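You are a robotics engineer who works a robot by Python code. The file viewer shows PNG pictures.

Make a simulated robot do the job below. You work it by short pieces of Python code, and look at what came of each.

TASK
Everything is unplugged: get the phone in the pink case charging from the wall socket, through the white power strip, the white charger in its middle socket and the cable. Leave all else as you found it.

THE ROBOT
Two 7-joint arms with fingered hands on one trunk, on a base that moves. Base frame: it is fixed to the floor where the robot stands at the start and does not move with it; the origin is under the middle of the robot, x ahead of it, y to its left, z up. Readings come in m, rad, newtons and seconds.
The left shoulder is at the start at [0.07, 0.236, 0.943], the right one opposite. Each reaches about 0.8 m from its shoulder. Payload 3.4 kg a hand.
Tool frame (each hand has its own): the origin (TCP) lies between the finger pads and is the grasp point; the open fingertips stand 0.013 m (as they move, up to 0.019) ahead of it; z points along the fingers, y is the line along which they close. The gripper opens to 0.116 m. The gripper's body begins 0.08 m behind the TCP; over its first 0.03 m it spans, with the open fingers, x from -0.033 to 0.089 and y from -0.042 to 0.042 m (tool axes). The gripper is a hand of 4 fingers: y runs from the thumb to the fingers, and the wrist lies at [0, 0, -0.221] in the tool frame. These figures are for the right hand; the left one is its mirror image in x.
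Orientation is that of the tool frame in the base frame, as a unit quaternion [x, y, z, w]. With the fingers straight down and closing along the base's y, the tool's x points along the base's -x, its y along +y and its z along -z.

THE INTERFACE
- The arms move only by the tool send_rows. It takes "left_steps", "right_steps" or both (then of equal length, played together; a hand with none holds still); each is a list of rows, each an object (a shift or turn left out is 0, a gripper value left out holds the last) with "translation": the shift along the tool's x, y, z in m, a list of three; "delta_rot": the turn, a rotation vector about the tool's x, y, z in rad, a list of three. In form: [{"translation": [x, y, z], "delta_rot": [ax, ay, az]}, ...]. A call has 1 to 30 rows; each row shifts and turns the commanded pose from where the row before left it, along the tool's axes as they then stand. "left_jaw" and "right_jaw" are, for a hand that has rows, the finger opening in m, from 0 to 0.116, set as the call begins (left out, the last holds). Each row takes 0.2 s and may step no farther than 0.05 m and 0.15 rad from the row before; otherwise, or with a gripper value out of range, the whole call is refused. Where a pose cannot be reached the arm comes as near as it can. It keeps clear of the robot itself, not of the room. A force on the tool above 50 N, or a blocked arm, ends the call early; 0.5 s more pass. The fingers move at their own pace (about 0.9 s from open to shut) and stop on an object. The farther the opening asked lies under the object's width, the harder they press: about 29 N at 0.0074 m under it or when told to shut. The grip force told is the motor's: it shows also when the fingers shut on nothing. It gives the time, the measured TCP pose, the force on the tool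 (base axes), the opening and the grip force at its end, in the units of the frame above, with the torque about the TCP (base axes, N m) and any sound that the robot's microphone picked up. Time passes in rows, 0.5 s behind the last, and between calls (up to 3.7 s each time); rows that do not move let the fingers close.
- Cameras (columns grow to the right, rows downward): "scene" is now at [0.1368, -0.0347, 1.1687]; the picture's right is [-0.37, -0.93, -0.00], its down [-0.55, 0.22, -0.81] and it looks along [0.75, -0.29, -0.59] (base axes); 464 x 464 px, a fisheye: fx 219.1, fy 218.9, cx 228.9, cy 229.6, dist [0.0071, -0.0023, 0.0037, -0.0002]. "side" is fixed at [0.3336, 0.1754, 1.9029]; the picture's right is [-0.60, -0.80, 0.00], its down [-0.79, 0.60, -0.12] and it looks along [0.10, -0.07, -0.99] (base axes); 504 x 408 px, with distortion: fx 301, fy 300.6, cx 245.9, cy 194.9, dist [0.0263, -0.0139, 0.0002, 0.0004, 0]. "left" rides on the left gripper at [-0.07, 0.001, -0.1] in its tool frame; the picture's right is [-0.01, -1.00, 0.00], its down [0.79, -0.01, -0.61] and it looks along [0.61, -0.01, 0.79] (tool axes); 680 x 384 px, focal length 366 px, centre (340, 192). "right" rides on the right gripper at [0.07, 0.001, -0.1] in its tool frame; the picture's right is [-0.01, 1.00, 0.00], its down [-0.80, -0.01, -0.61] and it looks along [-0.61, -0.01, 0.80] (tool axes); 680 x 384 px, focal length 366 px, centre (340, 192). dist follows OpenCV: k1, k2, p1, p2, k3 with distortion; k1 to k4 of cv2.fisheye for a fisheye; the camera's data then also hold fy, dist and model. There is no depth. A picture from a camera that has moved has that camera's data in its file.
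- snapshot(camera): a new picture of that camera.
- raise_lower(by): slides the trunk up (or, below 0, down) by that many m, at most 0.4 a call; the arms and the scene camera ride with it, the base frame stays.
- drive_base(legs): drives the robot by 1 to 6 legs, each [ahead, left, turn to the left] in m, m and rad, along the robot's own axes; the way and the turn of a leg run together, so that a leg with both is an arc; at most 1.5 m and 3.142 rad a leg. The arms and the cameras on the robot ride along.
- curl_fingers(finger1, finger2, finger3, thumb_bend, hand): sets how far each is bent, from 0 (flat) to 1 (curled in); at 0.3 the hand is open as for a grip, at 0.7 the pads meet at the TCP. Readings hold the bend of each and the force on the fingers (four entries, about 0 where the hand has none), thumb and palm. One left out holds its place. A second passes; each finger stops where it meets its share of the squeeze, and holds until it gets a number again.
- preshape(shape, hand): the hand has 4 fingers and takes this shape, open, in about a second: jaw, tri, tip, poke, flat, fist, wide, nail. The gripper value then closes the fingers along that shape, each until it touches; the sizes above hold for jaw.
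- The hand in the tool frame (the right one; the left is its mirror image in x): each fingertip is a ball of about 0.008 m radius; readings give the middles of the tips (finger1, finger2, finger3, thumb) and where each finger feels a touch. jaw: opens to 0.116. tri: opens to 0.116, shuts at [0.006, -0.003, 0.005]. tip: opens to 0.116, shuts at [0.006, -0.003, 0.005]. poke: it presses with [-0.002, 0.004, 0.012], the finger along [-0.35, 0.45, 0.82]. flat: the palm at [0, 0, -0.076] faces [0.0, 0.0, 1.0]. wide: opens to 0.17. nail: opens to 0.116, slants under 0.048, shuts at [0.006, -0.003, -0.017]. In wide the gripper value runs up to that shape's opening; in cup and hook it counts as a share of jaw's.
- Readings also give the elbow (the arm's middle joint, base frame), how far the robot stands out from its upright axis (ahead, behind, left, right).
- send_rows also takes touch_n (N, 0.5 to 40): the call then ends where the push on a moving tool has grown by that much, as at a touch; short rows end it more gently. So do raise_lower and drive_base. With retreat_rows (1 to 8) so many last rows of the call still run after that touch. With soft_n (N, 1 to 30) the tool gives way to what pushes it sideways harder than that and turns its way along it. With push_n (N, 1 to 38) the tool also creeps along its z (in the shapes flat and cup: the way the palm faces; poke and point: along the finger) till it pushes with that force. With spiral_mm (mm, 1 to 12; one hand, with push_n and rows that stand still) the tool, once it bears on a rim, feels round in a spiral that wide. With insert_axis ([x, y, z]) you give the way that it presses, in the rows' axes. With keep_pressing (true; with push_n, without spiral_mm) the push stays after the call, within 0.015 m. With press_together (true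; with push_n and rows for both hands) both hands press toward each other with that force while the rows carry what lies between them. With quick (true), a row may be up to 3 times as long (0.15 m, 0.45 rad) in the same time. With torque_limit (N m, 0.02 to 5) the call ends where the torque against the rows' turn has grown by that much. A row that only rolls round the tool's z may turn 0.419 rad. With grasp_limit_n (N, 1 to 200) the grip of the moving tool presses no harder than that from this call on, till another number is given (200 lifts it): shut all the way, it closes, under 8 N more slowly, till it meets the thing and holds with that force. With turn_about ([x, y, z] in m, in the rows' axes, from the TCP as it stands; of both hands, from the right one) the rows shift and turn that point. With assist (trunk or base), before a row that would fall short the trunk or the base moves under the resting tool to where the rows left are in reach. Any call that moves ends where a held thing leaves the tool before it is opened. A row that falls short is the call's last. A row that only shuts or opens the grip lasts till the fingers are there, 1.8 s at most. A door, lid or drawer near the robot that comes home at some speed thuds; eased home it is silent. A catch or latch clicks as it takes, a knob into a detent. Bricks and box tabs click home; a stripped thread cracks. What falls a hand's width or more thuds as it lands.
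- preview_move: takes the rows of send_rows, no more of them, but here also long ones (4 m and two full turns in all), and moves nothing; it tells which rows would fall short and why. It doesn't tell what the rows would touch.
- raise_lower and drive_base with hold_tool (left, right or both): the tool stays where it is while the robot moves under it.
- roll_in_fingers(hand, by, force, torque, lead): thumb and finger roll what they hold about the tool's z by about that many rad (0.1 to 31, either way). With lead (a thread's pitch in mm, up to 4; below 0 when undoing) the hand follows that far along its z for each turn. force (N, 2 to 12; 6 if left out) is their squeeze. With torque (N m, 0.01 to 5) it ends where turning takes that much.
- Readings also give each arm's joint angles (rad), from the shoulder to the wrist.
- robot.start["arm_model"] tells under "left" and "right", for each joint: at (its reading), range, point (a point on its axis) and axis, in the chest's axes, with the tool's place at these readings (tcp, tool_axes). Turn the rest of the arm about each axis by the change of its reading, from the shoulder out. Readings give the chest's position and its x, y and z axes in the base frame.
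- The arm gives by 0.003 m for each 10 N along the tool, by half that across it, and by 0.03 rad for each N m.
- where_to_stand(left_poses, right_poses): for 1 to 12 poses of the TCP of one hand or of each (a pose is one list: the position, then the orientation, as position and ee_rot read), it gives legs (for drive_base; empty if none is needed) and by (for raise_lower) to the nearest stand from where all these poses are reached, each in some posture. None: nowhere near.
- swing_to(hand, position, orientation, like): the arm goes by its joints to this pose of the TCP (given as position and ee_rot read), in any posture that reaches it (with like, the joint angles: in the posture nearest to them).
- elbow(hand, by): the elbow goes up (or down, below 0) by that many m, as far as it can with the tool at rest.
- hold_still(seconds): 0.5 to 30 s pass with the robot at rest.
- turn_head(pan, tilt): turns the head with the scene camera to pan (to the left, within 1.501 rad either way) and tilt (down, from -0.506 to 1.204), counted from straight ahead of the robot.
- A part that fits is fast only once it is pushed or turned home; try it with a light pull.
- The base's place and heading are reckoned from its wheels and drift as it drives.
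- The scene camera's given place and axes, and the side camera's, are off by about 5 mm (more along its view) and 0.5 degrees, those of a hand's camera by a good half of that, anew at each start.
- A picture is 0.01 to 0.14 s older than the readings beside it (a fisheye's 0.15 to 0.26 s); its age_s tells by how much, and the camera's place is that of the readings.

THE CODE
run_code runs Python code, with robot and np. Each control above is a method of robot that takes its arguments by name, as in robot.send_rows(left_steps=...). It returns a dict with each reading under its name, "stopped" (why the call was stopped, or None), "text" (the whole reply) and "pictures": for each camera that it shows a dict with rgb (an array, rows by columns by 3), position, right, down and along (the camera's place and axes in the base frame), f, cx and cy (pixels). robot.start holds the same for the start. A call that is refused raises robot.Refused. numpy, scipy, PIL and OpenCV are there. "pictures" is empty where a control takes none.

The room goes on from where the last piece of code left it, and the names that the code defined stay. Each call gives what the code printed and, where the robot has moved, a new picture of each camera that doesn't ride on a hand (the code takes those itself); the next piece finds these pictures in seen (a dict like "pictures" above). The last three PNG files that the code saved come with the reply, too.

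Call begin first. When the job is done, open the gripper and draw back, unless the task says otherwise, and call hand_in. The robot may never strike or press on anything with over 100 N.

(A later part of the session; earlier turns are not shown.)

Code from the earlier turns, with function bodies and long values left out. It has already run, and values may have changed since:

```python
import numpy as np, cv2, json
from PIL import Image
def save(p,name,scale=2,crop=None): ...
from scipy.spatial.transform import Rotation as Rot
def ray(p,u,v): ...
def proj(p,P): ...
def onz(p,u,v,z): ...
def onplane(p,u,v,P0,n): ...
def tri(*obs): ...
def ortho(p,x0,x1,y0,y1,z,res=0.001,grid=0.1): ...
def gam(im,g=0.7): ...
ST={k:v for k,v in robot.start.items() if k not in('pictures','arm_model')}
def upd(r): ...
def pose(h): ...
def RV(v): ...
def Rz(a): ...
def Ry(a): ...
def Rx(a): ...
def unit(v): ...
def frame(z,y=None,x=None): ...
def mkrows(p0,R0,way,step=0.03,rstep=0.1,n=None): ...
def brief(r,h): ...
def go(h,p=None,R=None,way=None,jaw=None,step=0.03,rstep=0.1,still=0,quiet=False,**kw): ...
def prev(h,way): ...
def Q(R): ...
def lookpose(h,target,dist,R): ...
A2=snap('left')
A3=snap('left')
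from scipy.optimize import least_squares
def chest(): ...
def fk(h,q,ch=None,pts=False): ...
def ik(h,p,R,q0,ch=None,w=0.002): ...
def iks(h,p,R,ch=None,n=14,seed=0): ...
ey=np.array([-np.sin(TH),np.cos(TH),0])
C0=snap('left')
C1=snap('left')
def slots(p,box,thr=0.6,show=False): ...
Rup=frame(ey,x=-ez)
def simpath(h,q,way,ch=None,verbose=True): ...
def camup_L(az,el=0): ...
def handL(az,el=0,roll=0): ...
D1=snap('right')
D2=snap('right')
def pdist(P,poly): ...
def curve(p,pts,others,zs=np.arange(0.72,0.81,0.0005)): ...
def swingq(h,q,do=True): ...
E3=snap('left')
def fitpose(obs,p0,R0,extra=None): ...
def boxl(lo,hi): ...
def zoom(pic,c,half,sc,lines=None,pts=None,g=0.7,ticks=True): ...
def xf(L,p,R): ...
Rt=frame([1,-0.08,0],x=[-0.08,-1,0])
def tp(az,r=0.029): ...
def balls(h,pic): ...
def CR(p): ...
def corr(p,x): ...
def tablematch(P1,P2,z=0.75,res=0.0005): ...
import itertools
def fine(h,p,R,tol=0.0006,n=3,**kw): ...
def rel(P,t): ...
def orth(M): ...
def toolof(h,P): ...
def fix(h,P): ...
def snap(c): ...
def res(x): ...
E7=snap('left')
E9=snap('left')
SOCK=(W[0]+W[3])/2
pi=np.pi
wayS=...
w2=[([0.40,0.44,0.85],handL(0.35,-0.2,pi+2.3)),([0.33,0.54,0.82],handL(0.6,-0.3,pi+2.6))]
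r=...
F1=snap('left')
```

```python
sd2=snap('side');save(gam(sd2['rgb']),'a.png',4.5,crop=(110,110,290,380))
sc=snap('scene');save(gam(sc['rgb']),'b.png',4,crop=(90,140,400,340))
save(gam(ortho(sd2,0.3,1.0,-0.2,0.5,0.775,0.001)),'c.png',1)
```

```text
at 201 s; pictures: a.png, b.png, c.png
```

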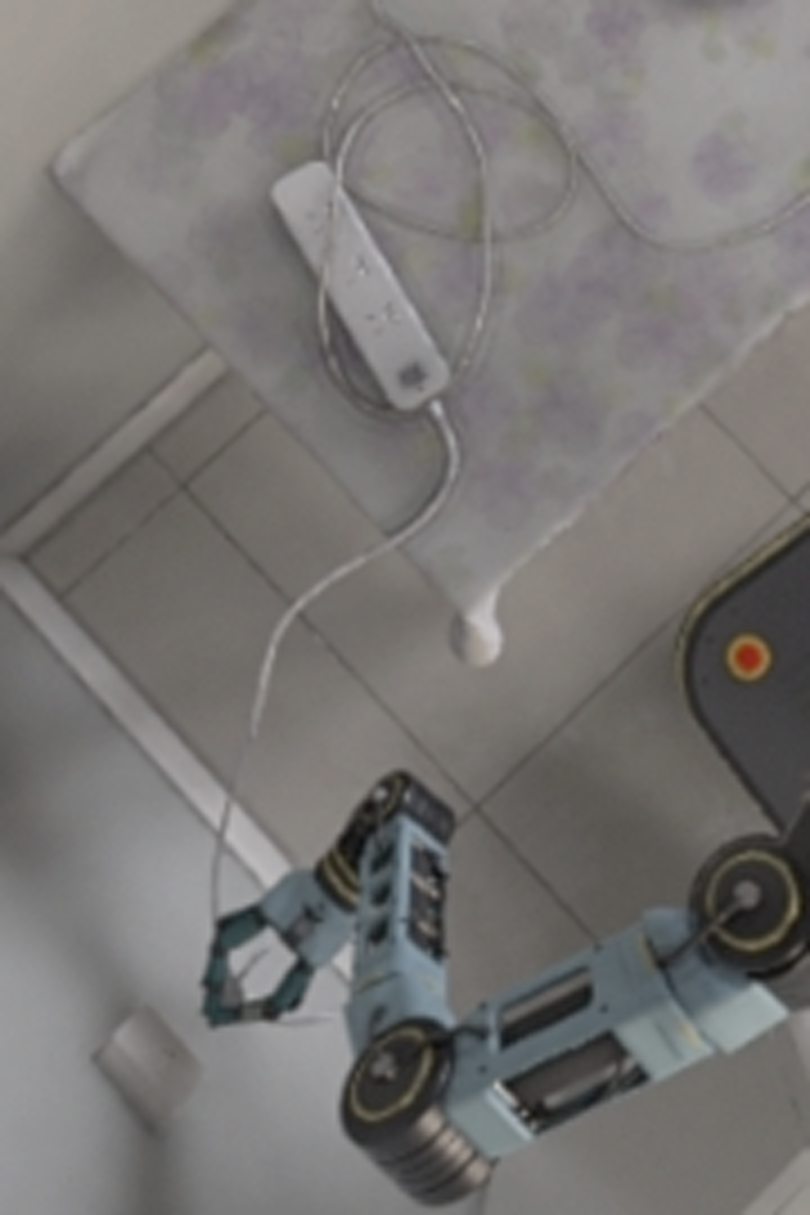

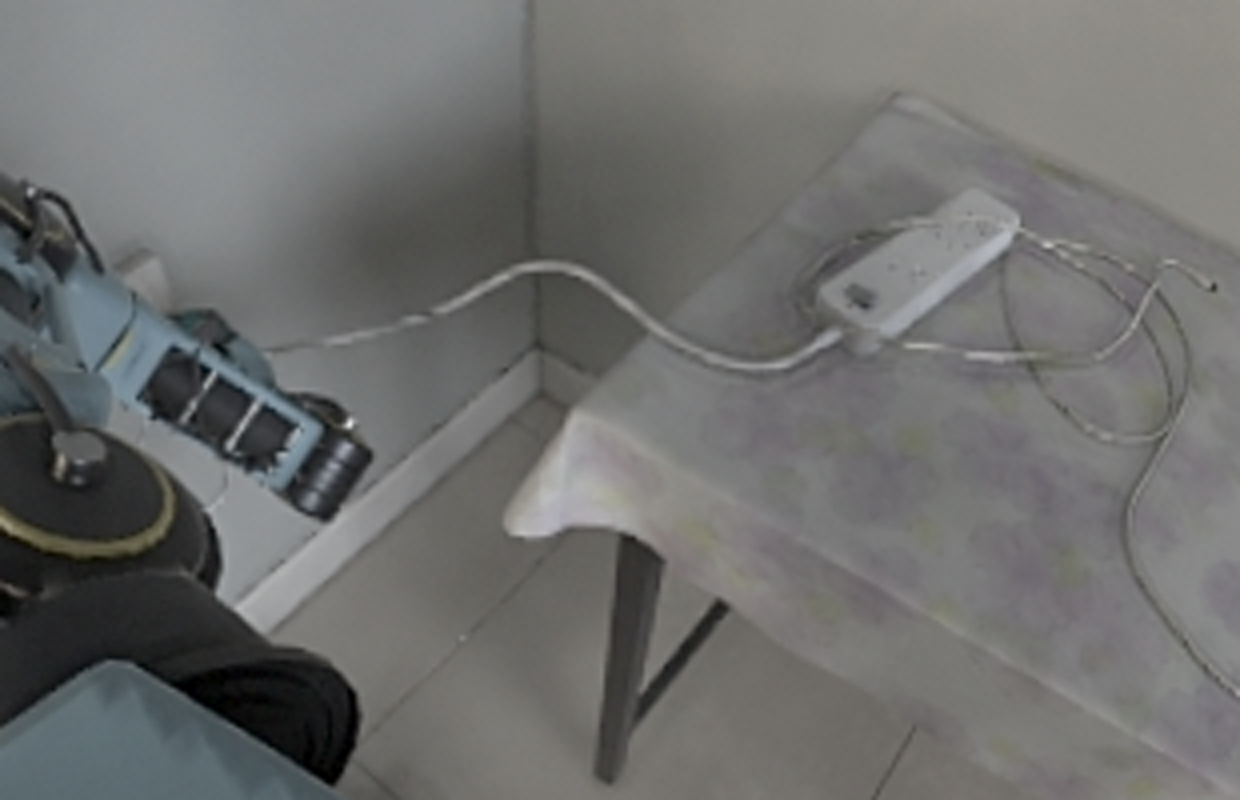

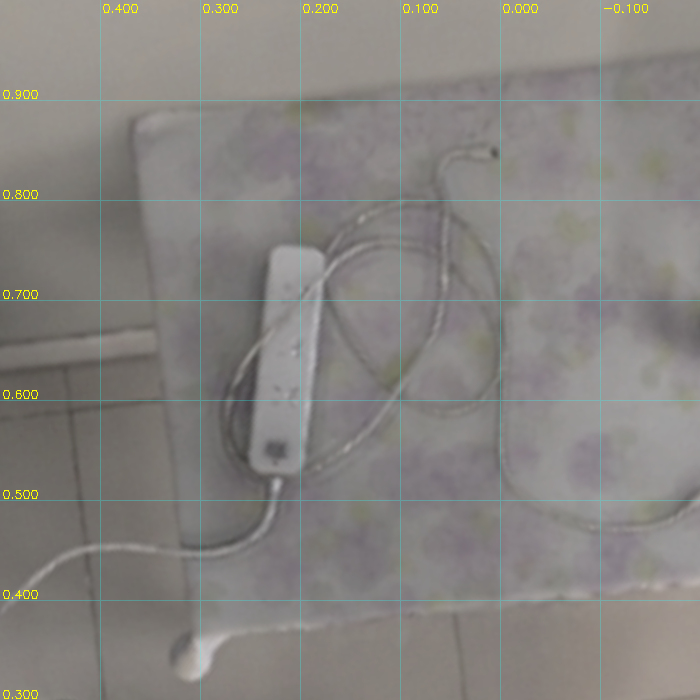

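```python
Image.fromarray(np.hstack([zoom(E9,(340,210),(60,75),6,g=0.6),zoom(F1,(340,210),(60,75),6,g=0.5)])).save('a.png')
SK=[]
# socket frame: x down, y=-ex, z into the wall; origin between the two-pin slots
def sockL():
    L=[]
    for y in(.00635,-.00635):L+=[(np.array([-.0035,y,0]),np.array([.0035,y,0]))]
    c=[(-.0545,.043),(-.0545,-.043),(.0315,-.043),(.0315,.043)]
    L+=[(np.array([*c[i],0]),np.array([*c[(i+1)%4],0])) for i in range(4)]
    return L
ims=[zoom(P,proj(P,SOCK+[0,0,0.012])[0],(110,100),2.3,xf(sockL(),SOCK,Rup),g=0.6) for P in(fix('left',C0),fix('left',C1),F1)]
Image.fromarray(np.hstack(ims)).save('b.png')
```

```text
at 201 s; pictures: a.png, b.png
```

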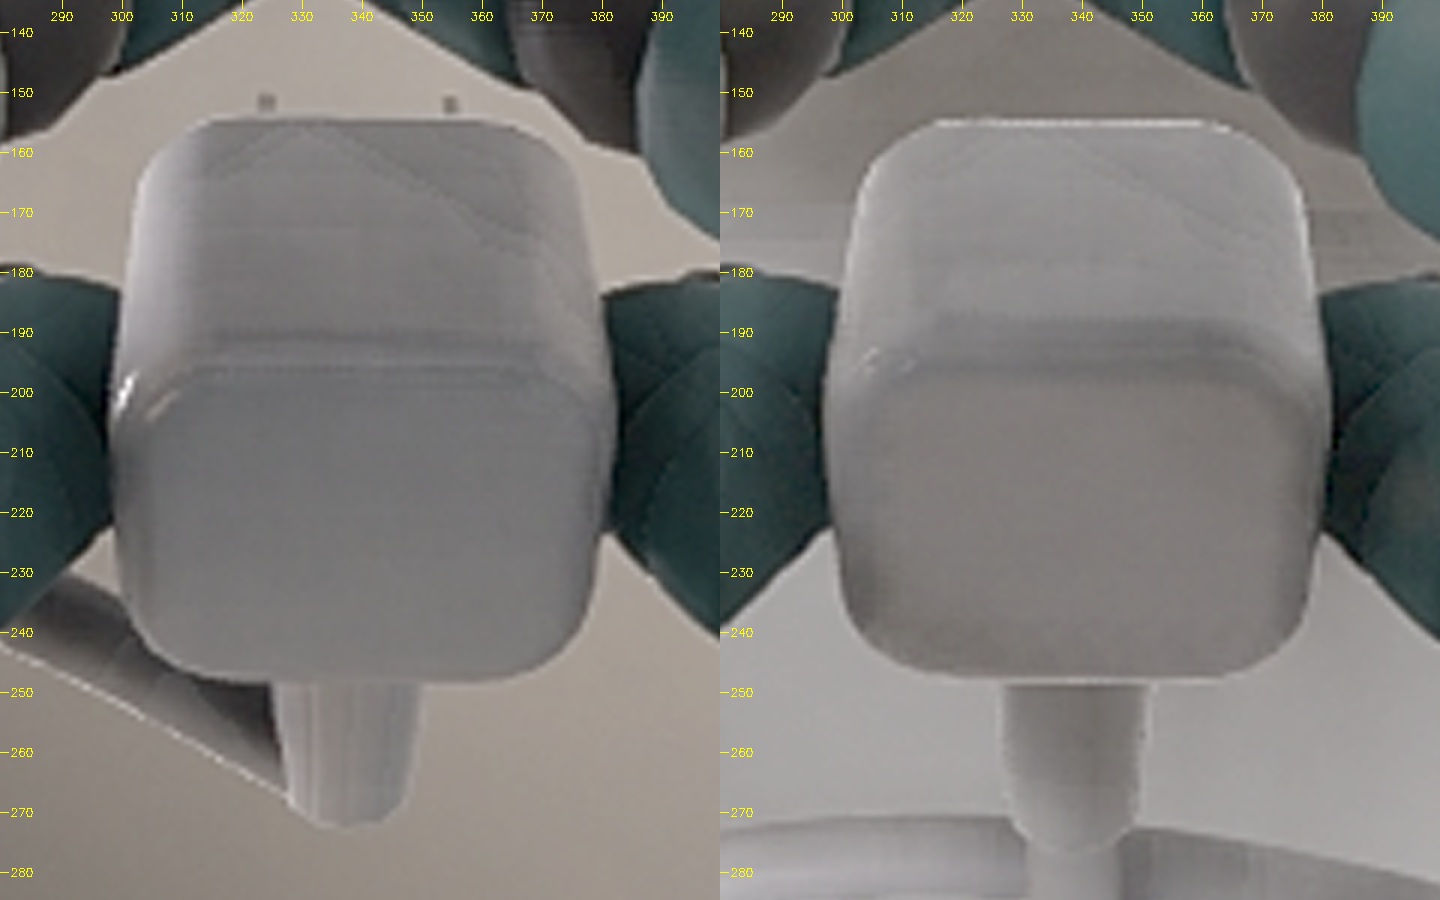

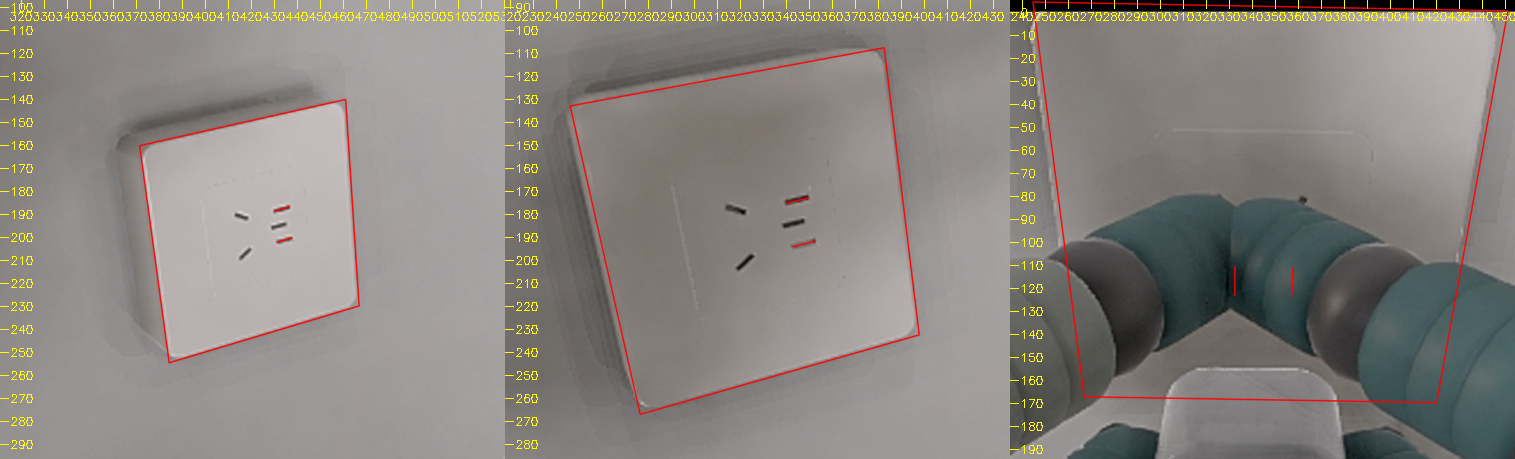

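```python
from scipy.ndimage import map_coordinates, gaussian_filter
from scipy.spatial import ConvexHull
def rrect(hx,hy,r,z,n=5,cx=0,cy=0):
    P=[]
    for k,(sx,sy) in enumerate([(1,1),(-1,1),(-1,-1),(1,-1)]):
        for a in np.linspace(0,pi/2,n)+k*pi/2:P.append([cx+sx*(hx-r)+r*np.cos(a),cy+sy*(hy-r)+r*np.sin(a),z])
    return np.array(P)
def rbox(hx,hy,r,z0,z1,f0,f1):
    P=[]
    for a in(0,pi/4,pi/2):
        d=f0*(1-np.cos(a));P.append(rrect(hx-d,hy-d,max(r-d,1e-4),z0+f0*(1-np.sin(a))))
        d=f1*(1-np.cos(a));P.append(rrect(hx-d,hy-d,max(r-d,1e-4),z1-f1*(1-np.sin(a))))
    return np.vstack(P)
def box(lo,hi): return np.array(list(itertools.product(*zip(lo,hi))))
def plugparts(d):
    hc,hs,r,D,f0,f1,ce,ar,r1,r2=d
    an=np.linspace(0,2*pi,16,endpoint=False)
    cone=np.vstack([np.c_[np.full(16,hc),r1*np.cos(an),-ar+r1*np.sin(an)],np.c_[np.full(16,ce),r2*np.cos(an),-ar+r2*np.sin(an)]])
    return [rbox(hc,hs,r,-D,0,f0,f1),cone,box([-.0032,.0056,0],[.0032,.0071,.016]),box([-.0032,-.0071,0],[.0032,-.0056,.016])]
def silh(pic,parts,p,R,sp=3,excl=None):
    UV=[proj(pic,p+P@R.T) for P in parts];Hs=[ConvexHull(u) for u in UV];S=[]
    for k,(u,Hh) in enumerate(zip(UV,Hs)):
        vs=Hh.vertices;acc=sp/2
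        for i,j in zip(vs,np.roll(vs,-1)):
            L=np.linalg.norm(u[j]-u[i])
            if L<1e-6:continue
            t_=(u[j]-u[i])/L;n=np.array([t_[1],-t_[0]])
            while acc<L:
                t=acc/L;q=u[i]*(1-t)+u[j]*t;acc+=sp
                if any(m!=k and (Hs[m].equations[:,:2]@q+Hs[m].equations[:,2]).max()<1.0 for m in range(len(UV))):continue
                if excl and excl(q):continue
                S.append((k,i,j,t,q,n))
            acc-=L
    return S
def edges(pic,S,w=3):
    if 'lg' not in pic: pic['lg']=[gaussian_filter(np.sqrt(pic['rgb'][...,c].astype(float)),0.6) for c in range(3)]
    ts=np.arange(-w-.5,w+.51,.25);out=[]
    for s in S:
        q,n=s[4],s[5];tt=np.array([-n[1],n[0]])
        pr=np.mean([[map_coordinates(g,[(q[1]+o*tt[1]+ts*n[1]),(q[0]+o*tt[0]+ts*n[0])],order=1) for g in pic['lg']] for o in(-1,0,1)],0)
        g=np.linalg.norm(pr[:,4:]-pr[:,:-4],axis=0);tc=ts[2:-2];i=np.argmax(g*np.exp(-tc**2/(2*(1.2*w)**2)))
        if g[i]<0.18 or i in(0,len(g)-1):continue
        out.append((s,q+n*tc[i]))
    return out
def fitsil(views,poses,partf,d,dsig=None,ws=(3,2,1.5),prior=None):
    # views: (pic,pose index,excl)
    d=np.array(d,float);d0=d.copy();poses=[(p.copy(),R.copy()) for p,R in poses];nd=len(d) if dsig is not None else 0
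    for w in ws:
        E=[edges(pic,silh(pic,partf(d),*poses[k],excl=ex),w) for pic,k,ex in views]
        def unp(x): return [(p+x[6*k:6*k+3],RV(x[6*k+3:6*k+6])@R) for k,(p,R) in enumerate(poses)],(d+x[-nd:] if nd else d)
        def res(x):
            ps,dd=unp(x);parts=partf(dd);r=[]
            for (pic,k,ex),e in zip(views,E):
                if not e:continue
                X=np.array([parts[s[0]][s[1]]*(1-s[3])+parts[s[0]][s[2]]*s[3] for s,q in e])
                uv=proj(pic,ps[k][0]+X@ps[k][1].T);r.append(((uv-np.array([q for s,q in e]))*np.array([s[5] for s,q in e])).sum(1))
            if nd:r.append((dd-d0)/dsig)
            if prior:r.append(np.array(prior(ps)))
            return np.concatenate(r)
        s=least_squares(res,np.zeros(6*len(poses)+nd),loss='soft_l1',f_scale=0.5,x_scale=np.r_[np.tile([.001]*3+[.03]*3,len(poses)),np.full(nd,.001)])
        poses,d=unp(s.x)
    print('n',[len(e) for e in E],'med',np.median(np.abs(s.fun)).round(2))
    return poses,d
def drawsil(pic,parts,p,R,half=(60,70),sc=4,g=0.6,excl=None,c=None,lines=None):
    if c is None:c=proj(pic,p+R@np.vstack(parts).mean(0))[0]
    im=zoom(pic,c,half,sc,g=g,lines=lines);u0,v0=int(c[0]-half[0]),int(c[1]-half[1])
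    for s in silh(pic,parts,p,R,1.5,excl):
        q=(s[4]-[u0-.5,v0-.5])*sc-.5;cv2.circle(im,(int(round(q[0])),int(round(q[1]))),1,(255,0,0),-1)
    return im
E3c=fix('left',E3)
p9,R9=E9['tool'];p7,R7=E7['tool']
obs=[(E3c,(-.0032,-.0071,0),(275.5,69.5)),(E3c,(.0032,-.0071,0),(276,80)),(E3c,(-.0032,-.0071,.016),(291.5,76)),(E3c,(.0032,-.0071,.016),(292.3,86.7)),
(E3c,(-.0032,.0056,0),(293.5,64.5)),(E3c,(.0032,.0056,0),(294,75)),(E3c,(-.0032,.0056,.016),(310.5,71)),(E3c,(.0032,.0056,.016),(311,81.3)),(E3c,(.0325,0,-.0135),(277.5,119.5))]
P3=fitpose(obs,np.array([0.545,0.06,0.935]),frame([0,1,0],x=[0,0,1]))
views=[(fix('left',A2),0,None),(fix('left',A3),0,None),(fix('right',D1),0,None),(fix('right',D2),0,None),(E3c,1,None),(E9,2,None)]
poses0=[(np.array([0.4895,0.0865,0.7645]),Rt),P3,(p9+R9@[0.0185,0,0.018],R9)]
d0=[.012,.014,.006,.0245,.0015,.001,.0325,.0135,.005,.004]
Image.fromarray(np.vstack([np.hstack([drawsil(v[0],plugparts(d0),*poses0[v[1]]) for v in views[i:i+3]]) for i in(0,3)])).save('a.png')
```

```text
rms 0.51
at 201 s; pictures: a.png
```

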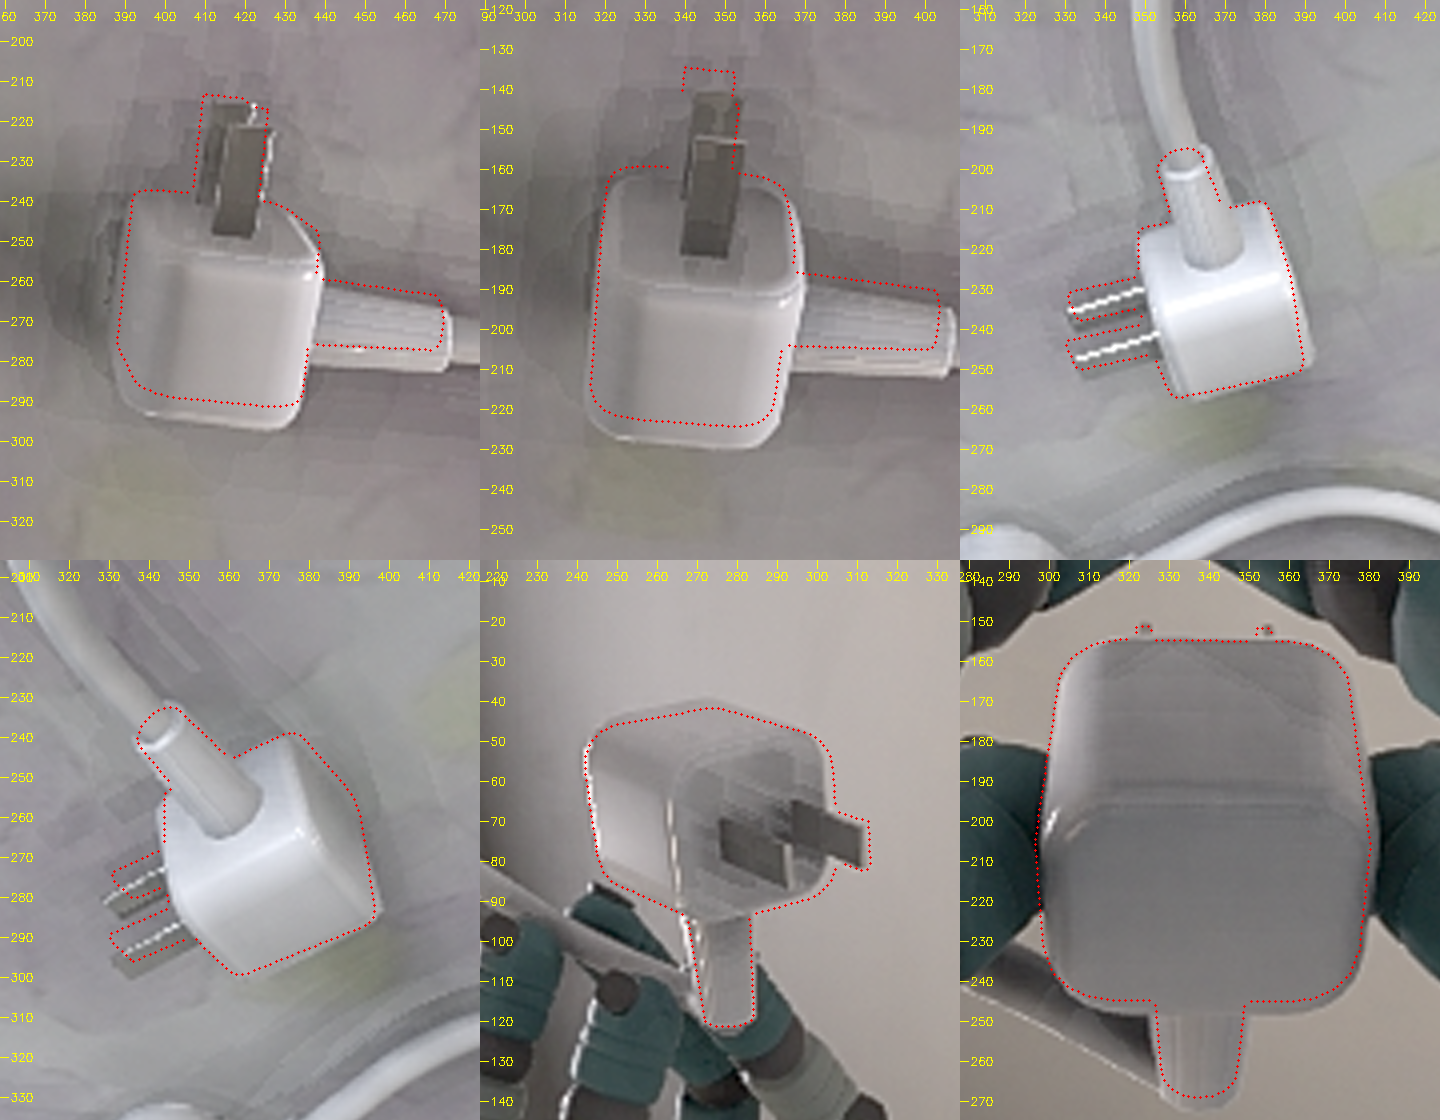

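```python
views=[(fix('left',A2),0,None),(fix('left',A3),0,None),(fix('right',D1),3,None),(fix('right',D2),3,None),(E3c,1,None),(E9,2,None)]
poses0=[(np.array([0.4868,0.0855,0.7635]),Rt),P3,(p9+R9@[0.019,0,0.018],R9),(np.array([0.4895,0.0872,0.7645]),Rt)]
d0=[.0125,.014,.006,.0245,.0015,.001,.033,.0135,.005,.004]
ps,dP=fitsil(views,poses0,plugparts,d0,np.full(10,0.001),ws=(4,3,2,1.5))
print(dP);print(ps[0][0],ps[3][0]);print('E9',R9.T@(ps[2][0]-p9),Rot.from_matrix(R9.T@ps[2][1]).as_rotvec())
Image.fromarray(np.vstack([np.hstack([drawsil(v[0],plugparts(dP),*ps[v[1]]) for v in views[i:i+3]]) for i in(0,3)])).save('a.png')
INH=(R9.T@(ps[2][0]-p9),R9.T@ps[2][1])
def plug_in_hand(P):
    global INH
    p,R=P['tool'];(q,),_=fitsil([(P,0,None)],[(p+R@INH[0],R@INH[1])],plugparts,dP,ws=(5,3,2,1.5))
    INH=(R.T@(q[0]-p),R.T@q[1]);print('in hand',INH[0],Rot.from_matrix(INH[1]).as_rotvec(),'tip',INH[0]+INH[1]@[0,0,.016],'centre',INH[0]+INH[1]@[0,0,-.013]);return q
q=plug_in_hand(F1);Image.fromarray(drawsil(F1,plugparts(dP),*q,sc=6)).save('b.png')
```

```text
n [87, 99, 84, 85, 83, 112] med 0.27
[0.0129 0.0142 0.0071 0.0252 0.0029 0.0013 0.0347 0.013  0.006  0.0045]
[0.4873 0.0863 0.7664] [0.4887 0.085  0.7683]
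E9 [ 0.0182 -0.0002  0.017 ] [-0.0164 -0.0333  0.0177]
n [114] med 0.26
in hand [ 0.0189 -0.0005  0.0172] [ 0.0097  0.0505 -0.0047] tip [ 0.0197 -0.0006  0.0331] centre [ 0.0182 -0.0003  0.0042]
at 201 s; pictures: a.png, b.png
```

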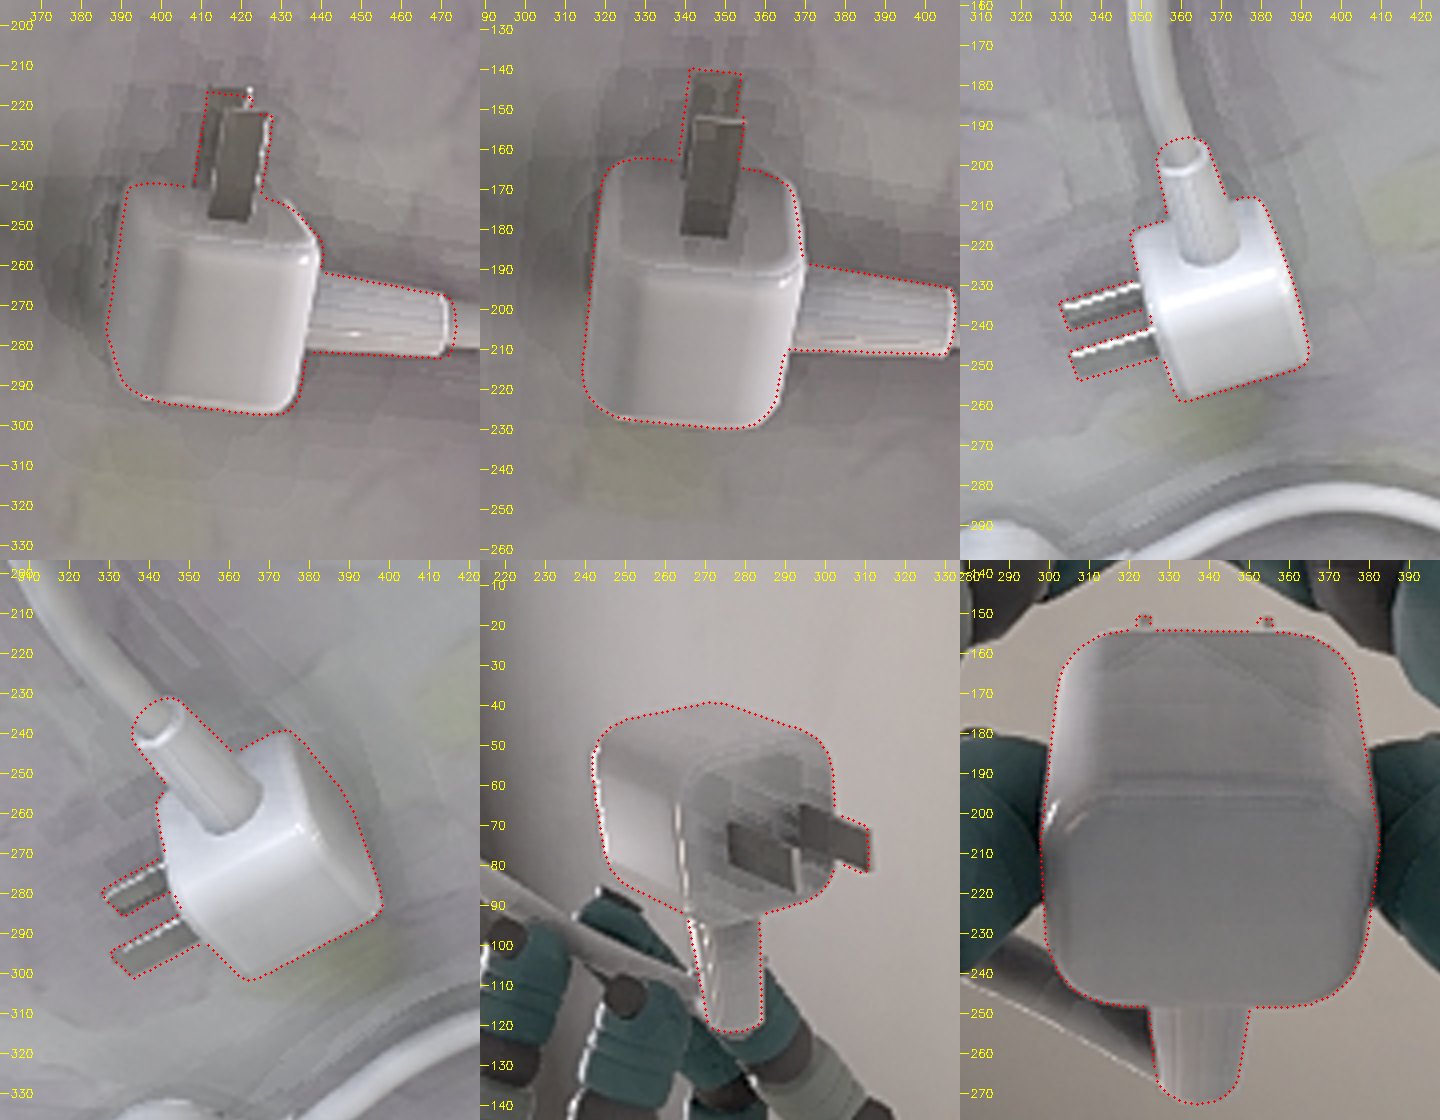

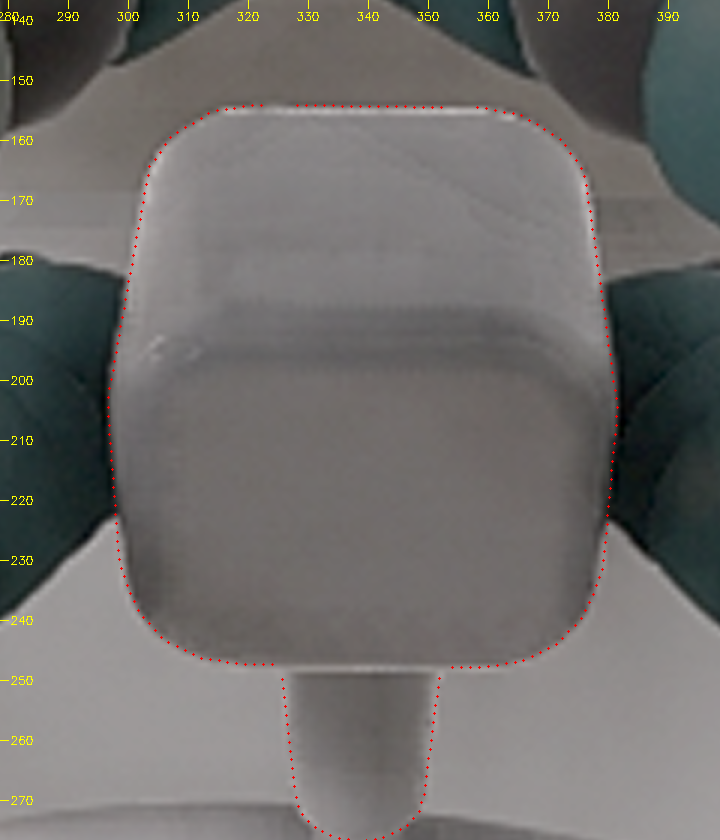

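```python
def plug_target(gap,S=None,Rs=None):
    S=SOCK if S is None else S;Rs=Rup if Rs is None else Rs
    R=Rs@INH[1].T;return S-Rs[:,2]*(gap+0.016)-R@INH[0],R
go('left',*plug_target(0.012),step=0.006,rstep=0.02,still=2,touch_n=6)
F2=snap('left');q=plug_in_hand(F2);print('tip vs socket',Rup.T@(q[0]+q[1]@[0,0,.016]-SOCK),Rot.from_matrix(Rup.T@q[1]).as_rotvec())
Image.fromarray(drawsil(F2,plugparts(dP),*q,sc=7,half=(70,60),c=(340,150),g=0.45,lines=xf(sockL(),SOCK,Rup))).save('a.png');save(gam(F2['rgb']),'b.png',1.5)
```

```text
[left] t=202.4 p=[0.2275 0.7117 0.638 ] z=[-0.123  0.991  0.055] y=[-0.992 -0.123  0.004] F=[-0.4, -0.9, -1.1] T=[-0.03, -0.01, -0.04] gap=0.0056 gf=29.2 stop=None
    ["left joints allow a turn about the tool's z of: [0.873, -5.061]"]
n [114] med 0.25
in hand [ 0.0192 -0.0005  0.0174] [ 0.0099  0.0554 -0.0064] tip [ 0.02   -0.0006  0.0334] centre [ 0.0184 -0.0003  0.0045]
tip vs socket [-0.0005 -0.0024 -0.0111] [ 0.0047 -0.0029 -0.0005]
at 203 s; pictures: scene, side, a.png, b.png
```

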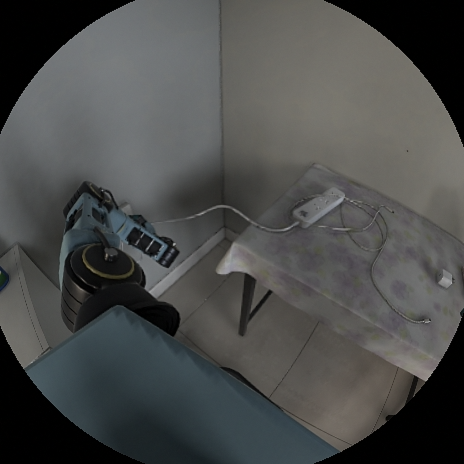

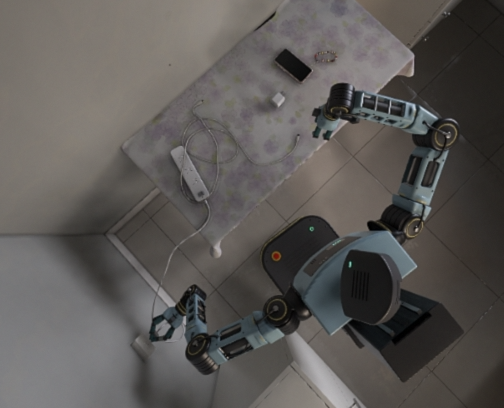

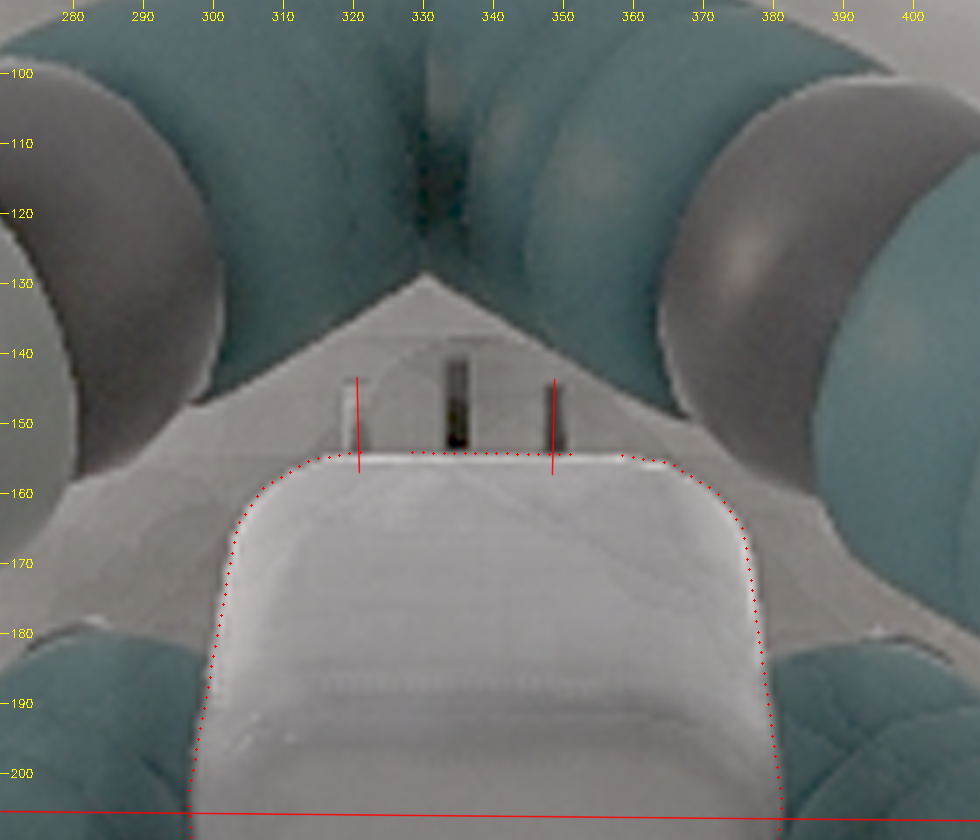

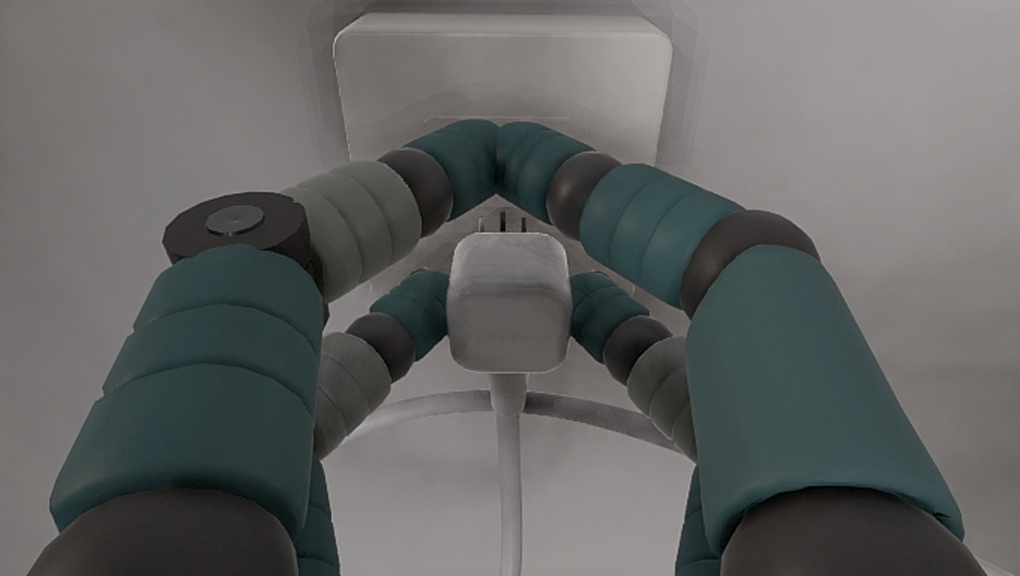

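```python
def report():
    P=snap('left');q=plug_in_hand(P);e=Rup.T@(q[0]+q[1]@[0,0,.016]-SOCK);print('tip vs socket mm',e*1000,Rot.from_matrix(Rup.T@q[1]).as_rotvec());return P,q,e
for gap in(0.007,0.003,0.003):
    go('left',*plug_target(gap),step=0.003,rstep=0.02,still=2,quiet=True)
    F3,q,e=report()
Image.fromarray(drawsil(F3,plugparts(dP),*q,sc=7,half=(70,60),c=(340,150),g=0.45,lines=xf(sockL(),SOCK,Rup))).save('a.png')
```

```text
n [115] med 0.26
in hand [ 0.0192 -0.0005  0.0174] [ 0.0111  0.0608 -0.0066] tip [ 0.0202 -0.0007  0.0334] centre [ 0.0184 -0.0003  0.0045]
tip vs socket mm [ 0.2715  2.0899 -6.5234] [-0.0031  0.0112  0.0056]
n [112] med 0.26
in hand [ 0.0192 -0.0005  0.0175] [ 0.0134  0.0511 -0.0076] tip [ 0.02   -0.0007  0.0335] centre [ 0.0185 -0.0003  0.0046]
tip vs socket mm [ 0.872  -0.6064 -3.4846] [ 0.001  -0.0056 -0.0074]
n [113] med 0.25
in hand [ 0.0192 -0.0005  0.0175] [ 0.0136  0.0519 -0.0107] tip [ 0.02   -0.0007  0.0335] centre [ 0.0185 -0.0003  0.0045]
tip vs socket mm [-0.2996  0.4124 -2.7533] [ 0.0017 -0.0054  0.0037]
at 206 s; pictures: scene, side, a.png
```

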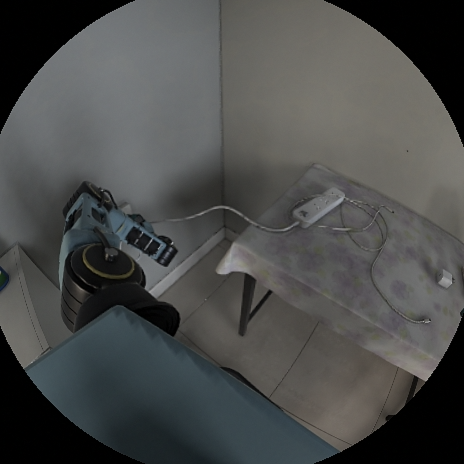

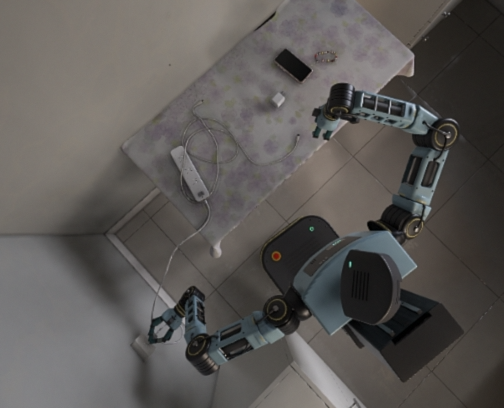

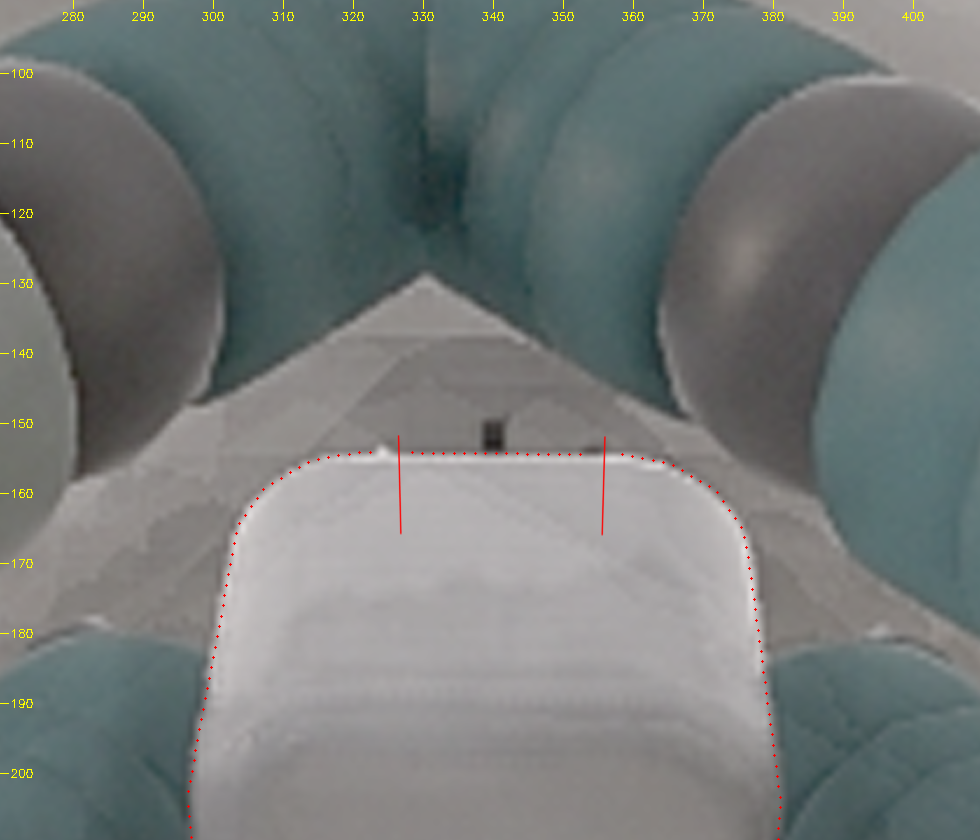

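```python
def rel_move(h,d,n=1,still=2,**kw):
    p,R=pose(h);t=(R.T@np.array(d)/n).tolist()
    r=upd(robot.send_rows(**{h+'_steps':[{'translation':t}]*n+[{'translation':[0,0,0]}]*still},**kw));brief(r,h);return r
print(proj(F3,q[0]+q[1]@[0,0,.0188]))
rel_move('left',Rup@[0.0004,0,0.0075],n=6,touch_n=8)
F4,q,e=report()
Image.fromarray(drawsil(F4,plugparts(dP),*q,sc=6,half=(70,75),c=(340,205),g=0.45,lines=xf(sockL(),SOCK,Rup))).save('a.png')
```

```text
[[340.2235 158.2147]]
[left] t=207.5 p=[0.2249 0.7248 0.6371] z=[-0.13   0.99   0.054] y=[-0.991 -0.131  0.013] F=[-0.1, -3.0, -0.1] T=[-0.05, 0.0, 0.01] gap=0.0056 gf=29.2 stop=None
    ["left joints allow a turn about the tool's z of: [0.873, -5.061]"]
n [117] med 0.26
in hand [ 0.0194 -0.0005  0.0174] [ 0.0137  0.0734 -0.0065] tip [ 0.0206 -0.0007  0.0334] centre [ 0.0185 -0.0003  0.0044]
tip vs socket mm [1.3711 0.4459 2.4953] [0.0014 0.0194 0.0078]
at 208 s; pictures: scene, side, a.png
```

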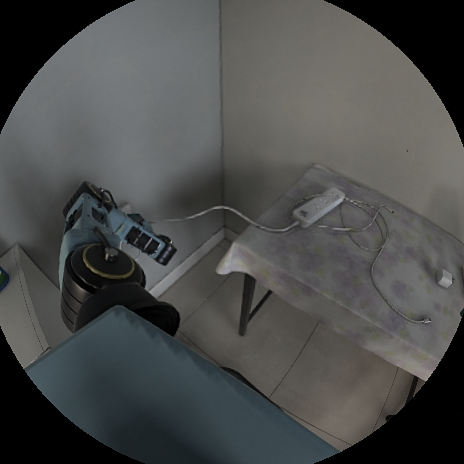

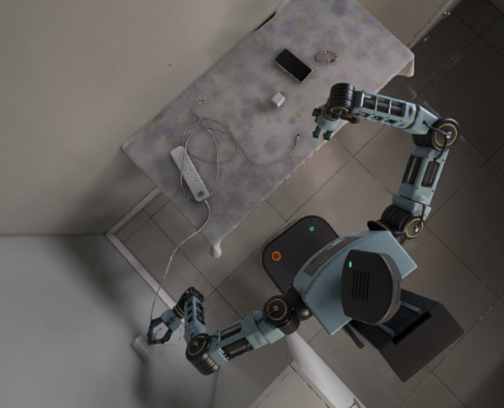

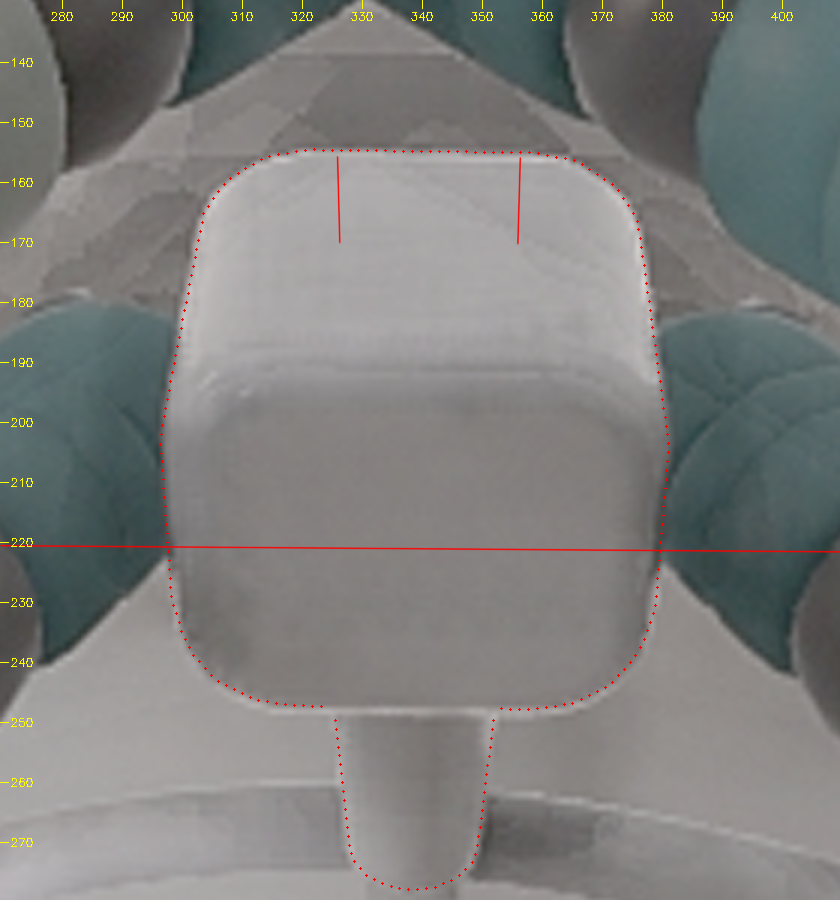

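```python
rel_move('left',Rup@[0,0,0.006],n=5,touch_n=14)
F5,q,e=report()
Image.fromarray(drawsil(F5,plugparts(dP),*q,sc=3,half=(170,140),c=(340,150),g=0.45,lines=xf(sockL(),SOCK,Rup))).save('a.png')
```

```text
[left] t=209.1 p=[0.2238 0.7269 0.6385] z=[-0.131  0.99   0.051] y=[-0.991 -0.132  0.009] F=[0.7, -10.3, -0.8] T=[-0.21, -0.03, -0.01] gap=0.0056 gf=28.5 stop=None
    ["left joints allow a turn about the tool's z of: [0.873, -5.061]"]
n [117] med 0.24
in hand [ 0.0195 -0.0004  0.017 ] [ 0.0094  0.0762 -0.0077] tip [ 0.0207 -0.0006  0.0329] centre [ 0.0185 -0.0003  0.004 ]
tip vs socket mm [0.2609 0.7078 4.3567] [-0.001   0.024   0.0003]
at 209 s; pictures: scene, side, a.png
```

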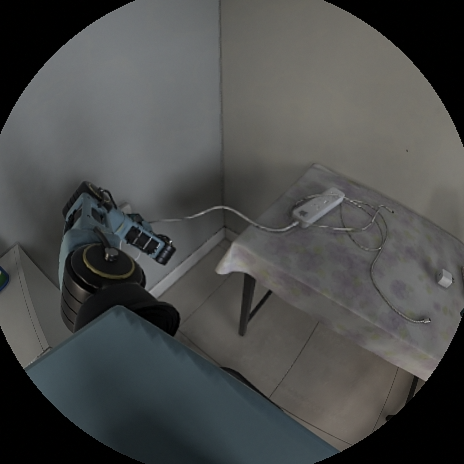

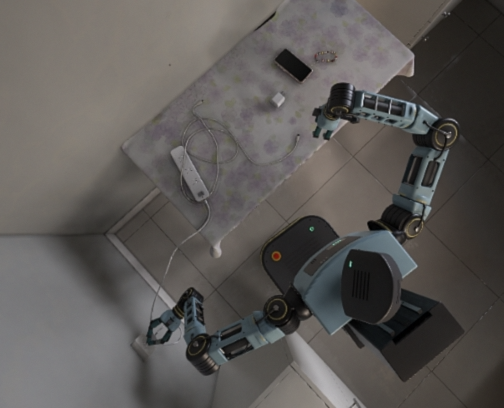

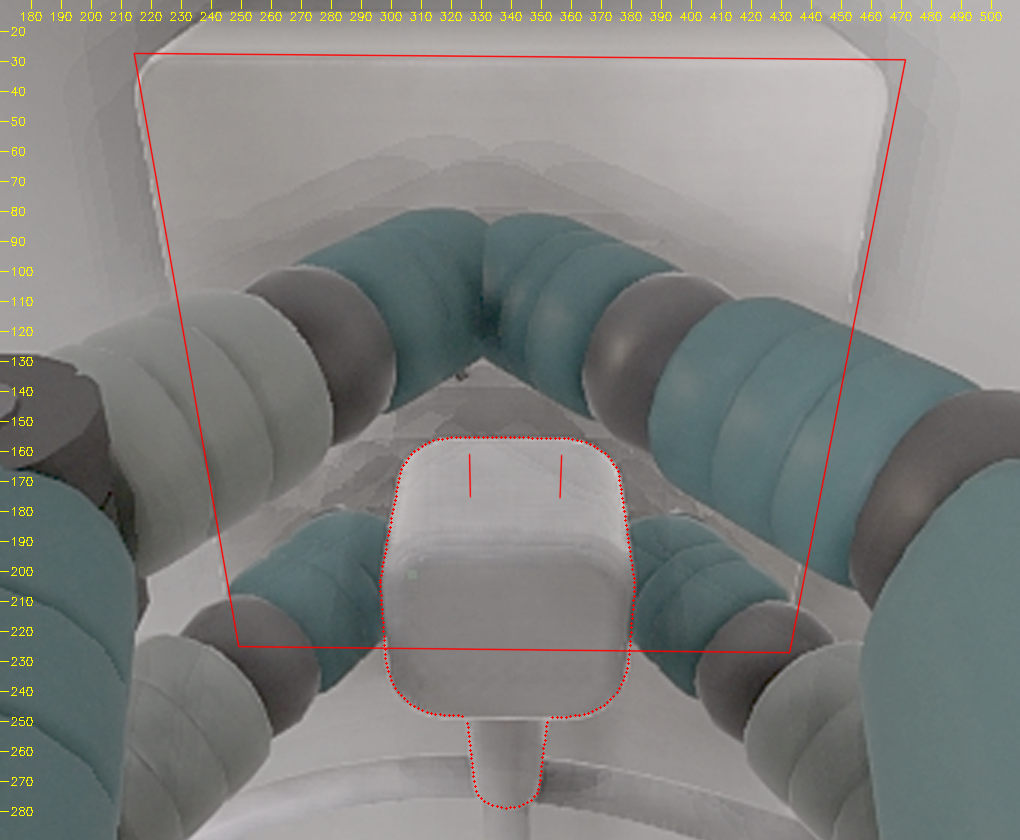

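```python
for i in range(3):
    r=rel_move('left',Rup@[0,0,0.005],n=4,touch_n=12)
    F6,q,e=report()
    f=-np.array(ST['left_force'])@ey
    if f>27 or abs(Rot.from_matrix(Rup.T@q[1]).as_rotvec()[1])>0.08 or e[2]>0.0155:break
Image.fromarray(drawsil(F6,plugparts(dP),*q,sc=3,half=(170,140),c=(340,150),g=0.45,lines=xf(sockL(),SOCK,Rup))).save('a.png')
```

```text
[left] t=210.8 p=[0.2249 0.7314 0.639 ] z=[-0.13  0.99  0.05] y=[-0.991 -0.131  0.01 ] F=[-1.7, -13.6, -0.4] T=[-0.24, 0.01, 0.03] gap=0.0056 gf=29.0 stop=None
    ["left joints allow a turn about the tool's z of: [0.873, -5.061]"]
n [113] med 0.3
in hand [ 0.0196 -0.0001  0.0167] [-0.0019  0.094  -0.0047] tip [ 0.0211 -0.0001  0.0326] centre [ 0.0184 -0.0001  0.0037]
tip vs socket mm [ 1.2049  0.5821 10.003 ] [-0.016   0.0422  0.0044]
[left] t=212.1 p=[0.2229 0.7329 0.6393] z=[-0.13   0.99   0.046] y=[-0.991 -0.131  0.01 ] F=[-0.7, -19.6, -0.1] T=[-0.36, 0.02, 0.06] gap=0.0058 gf=29.1 stop=None
    ["left joints allow a turn about the tool's z of: [0.873, -5.061]"]
n [118] med 0.24
in hand [ 0.0196 -0.0001  0.0161] [ 0.0036  0.1006 -0.0053] tip [ 0.0212 -0.0002  0.032 ] centre [ 0.0183 -0.0001  0.0031]
tip vs socket mm [1.4427 0.4854 9.588 ] [-0.0096  0.0535  0.0039]
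[left] t=213.5 p=[0.2232 0.7353 0.637 ] z=[-0.13   0.991  0.042] y=[-0.991 -0.131  0.01 ] F=[-0.3, -26.7, 1.1] T=[-0.48, -0.03, 0.09] gap=0.0064 gf=28.8 stop=None
    ["left joints allow a turn about the tool's z of: [0.873, -5.061]"]
n [113] med 0.27
in hand [0.0193 0.0005 0.0155] [ 0.0033  0.0589 -0.0092] tip [0.0202 0.0004 0.0315] centre [0.0185 0.0006 0.0025]
tip vs socket mm [ 1.4536  0.0619 10.7328] [-0.0096  0.0163  0.0017]
at 214 s; pictures: scene, side, a.png
```

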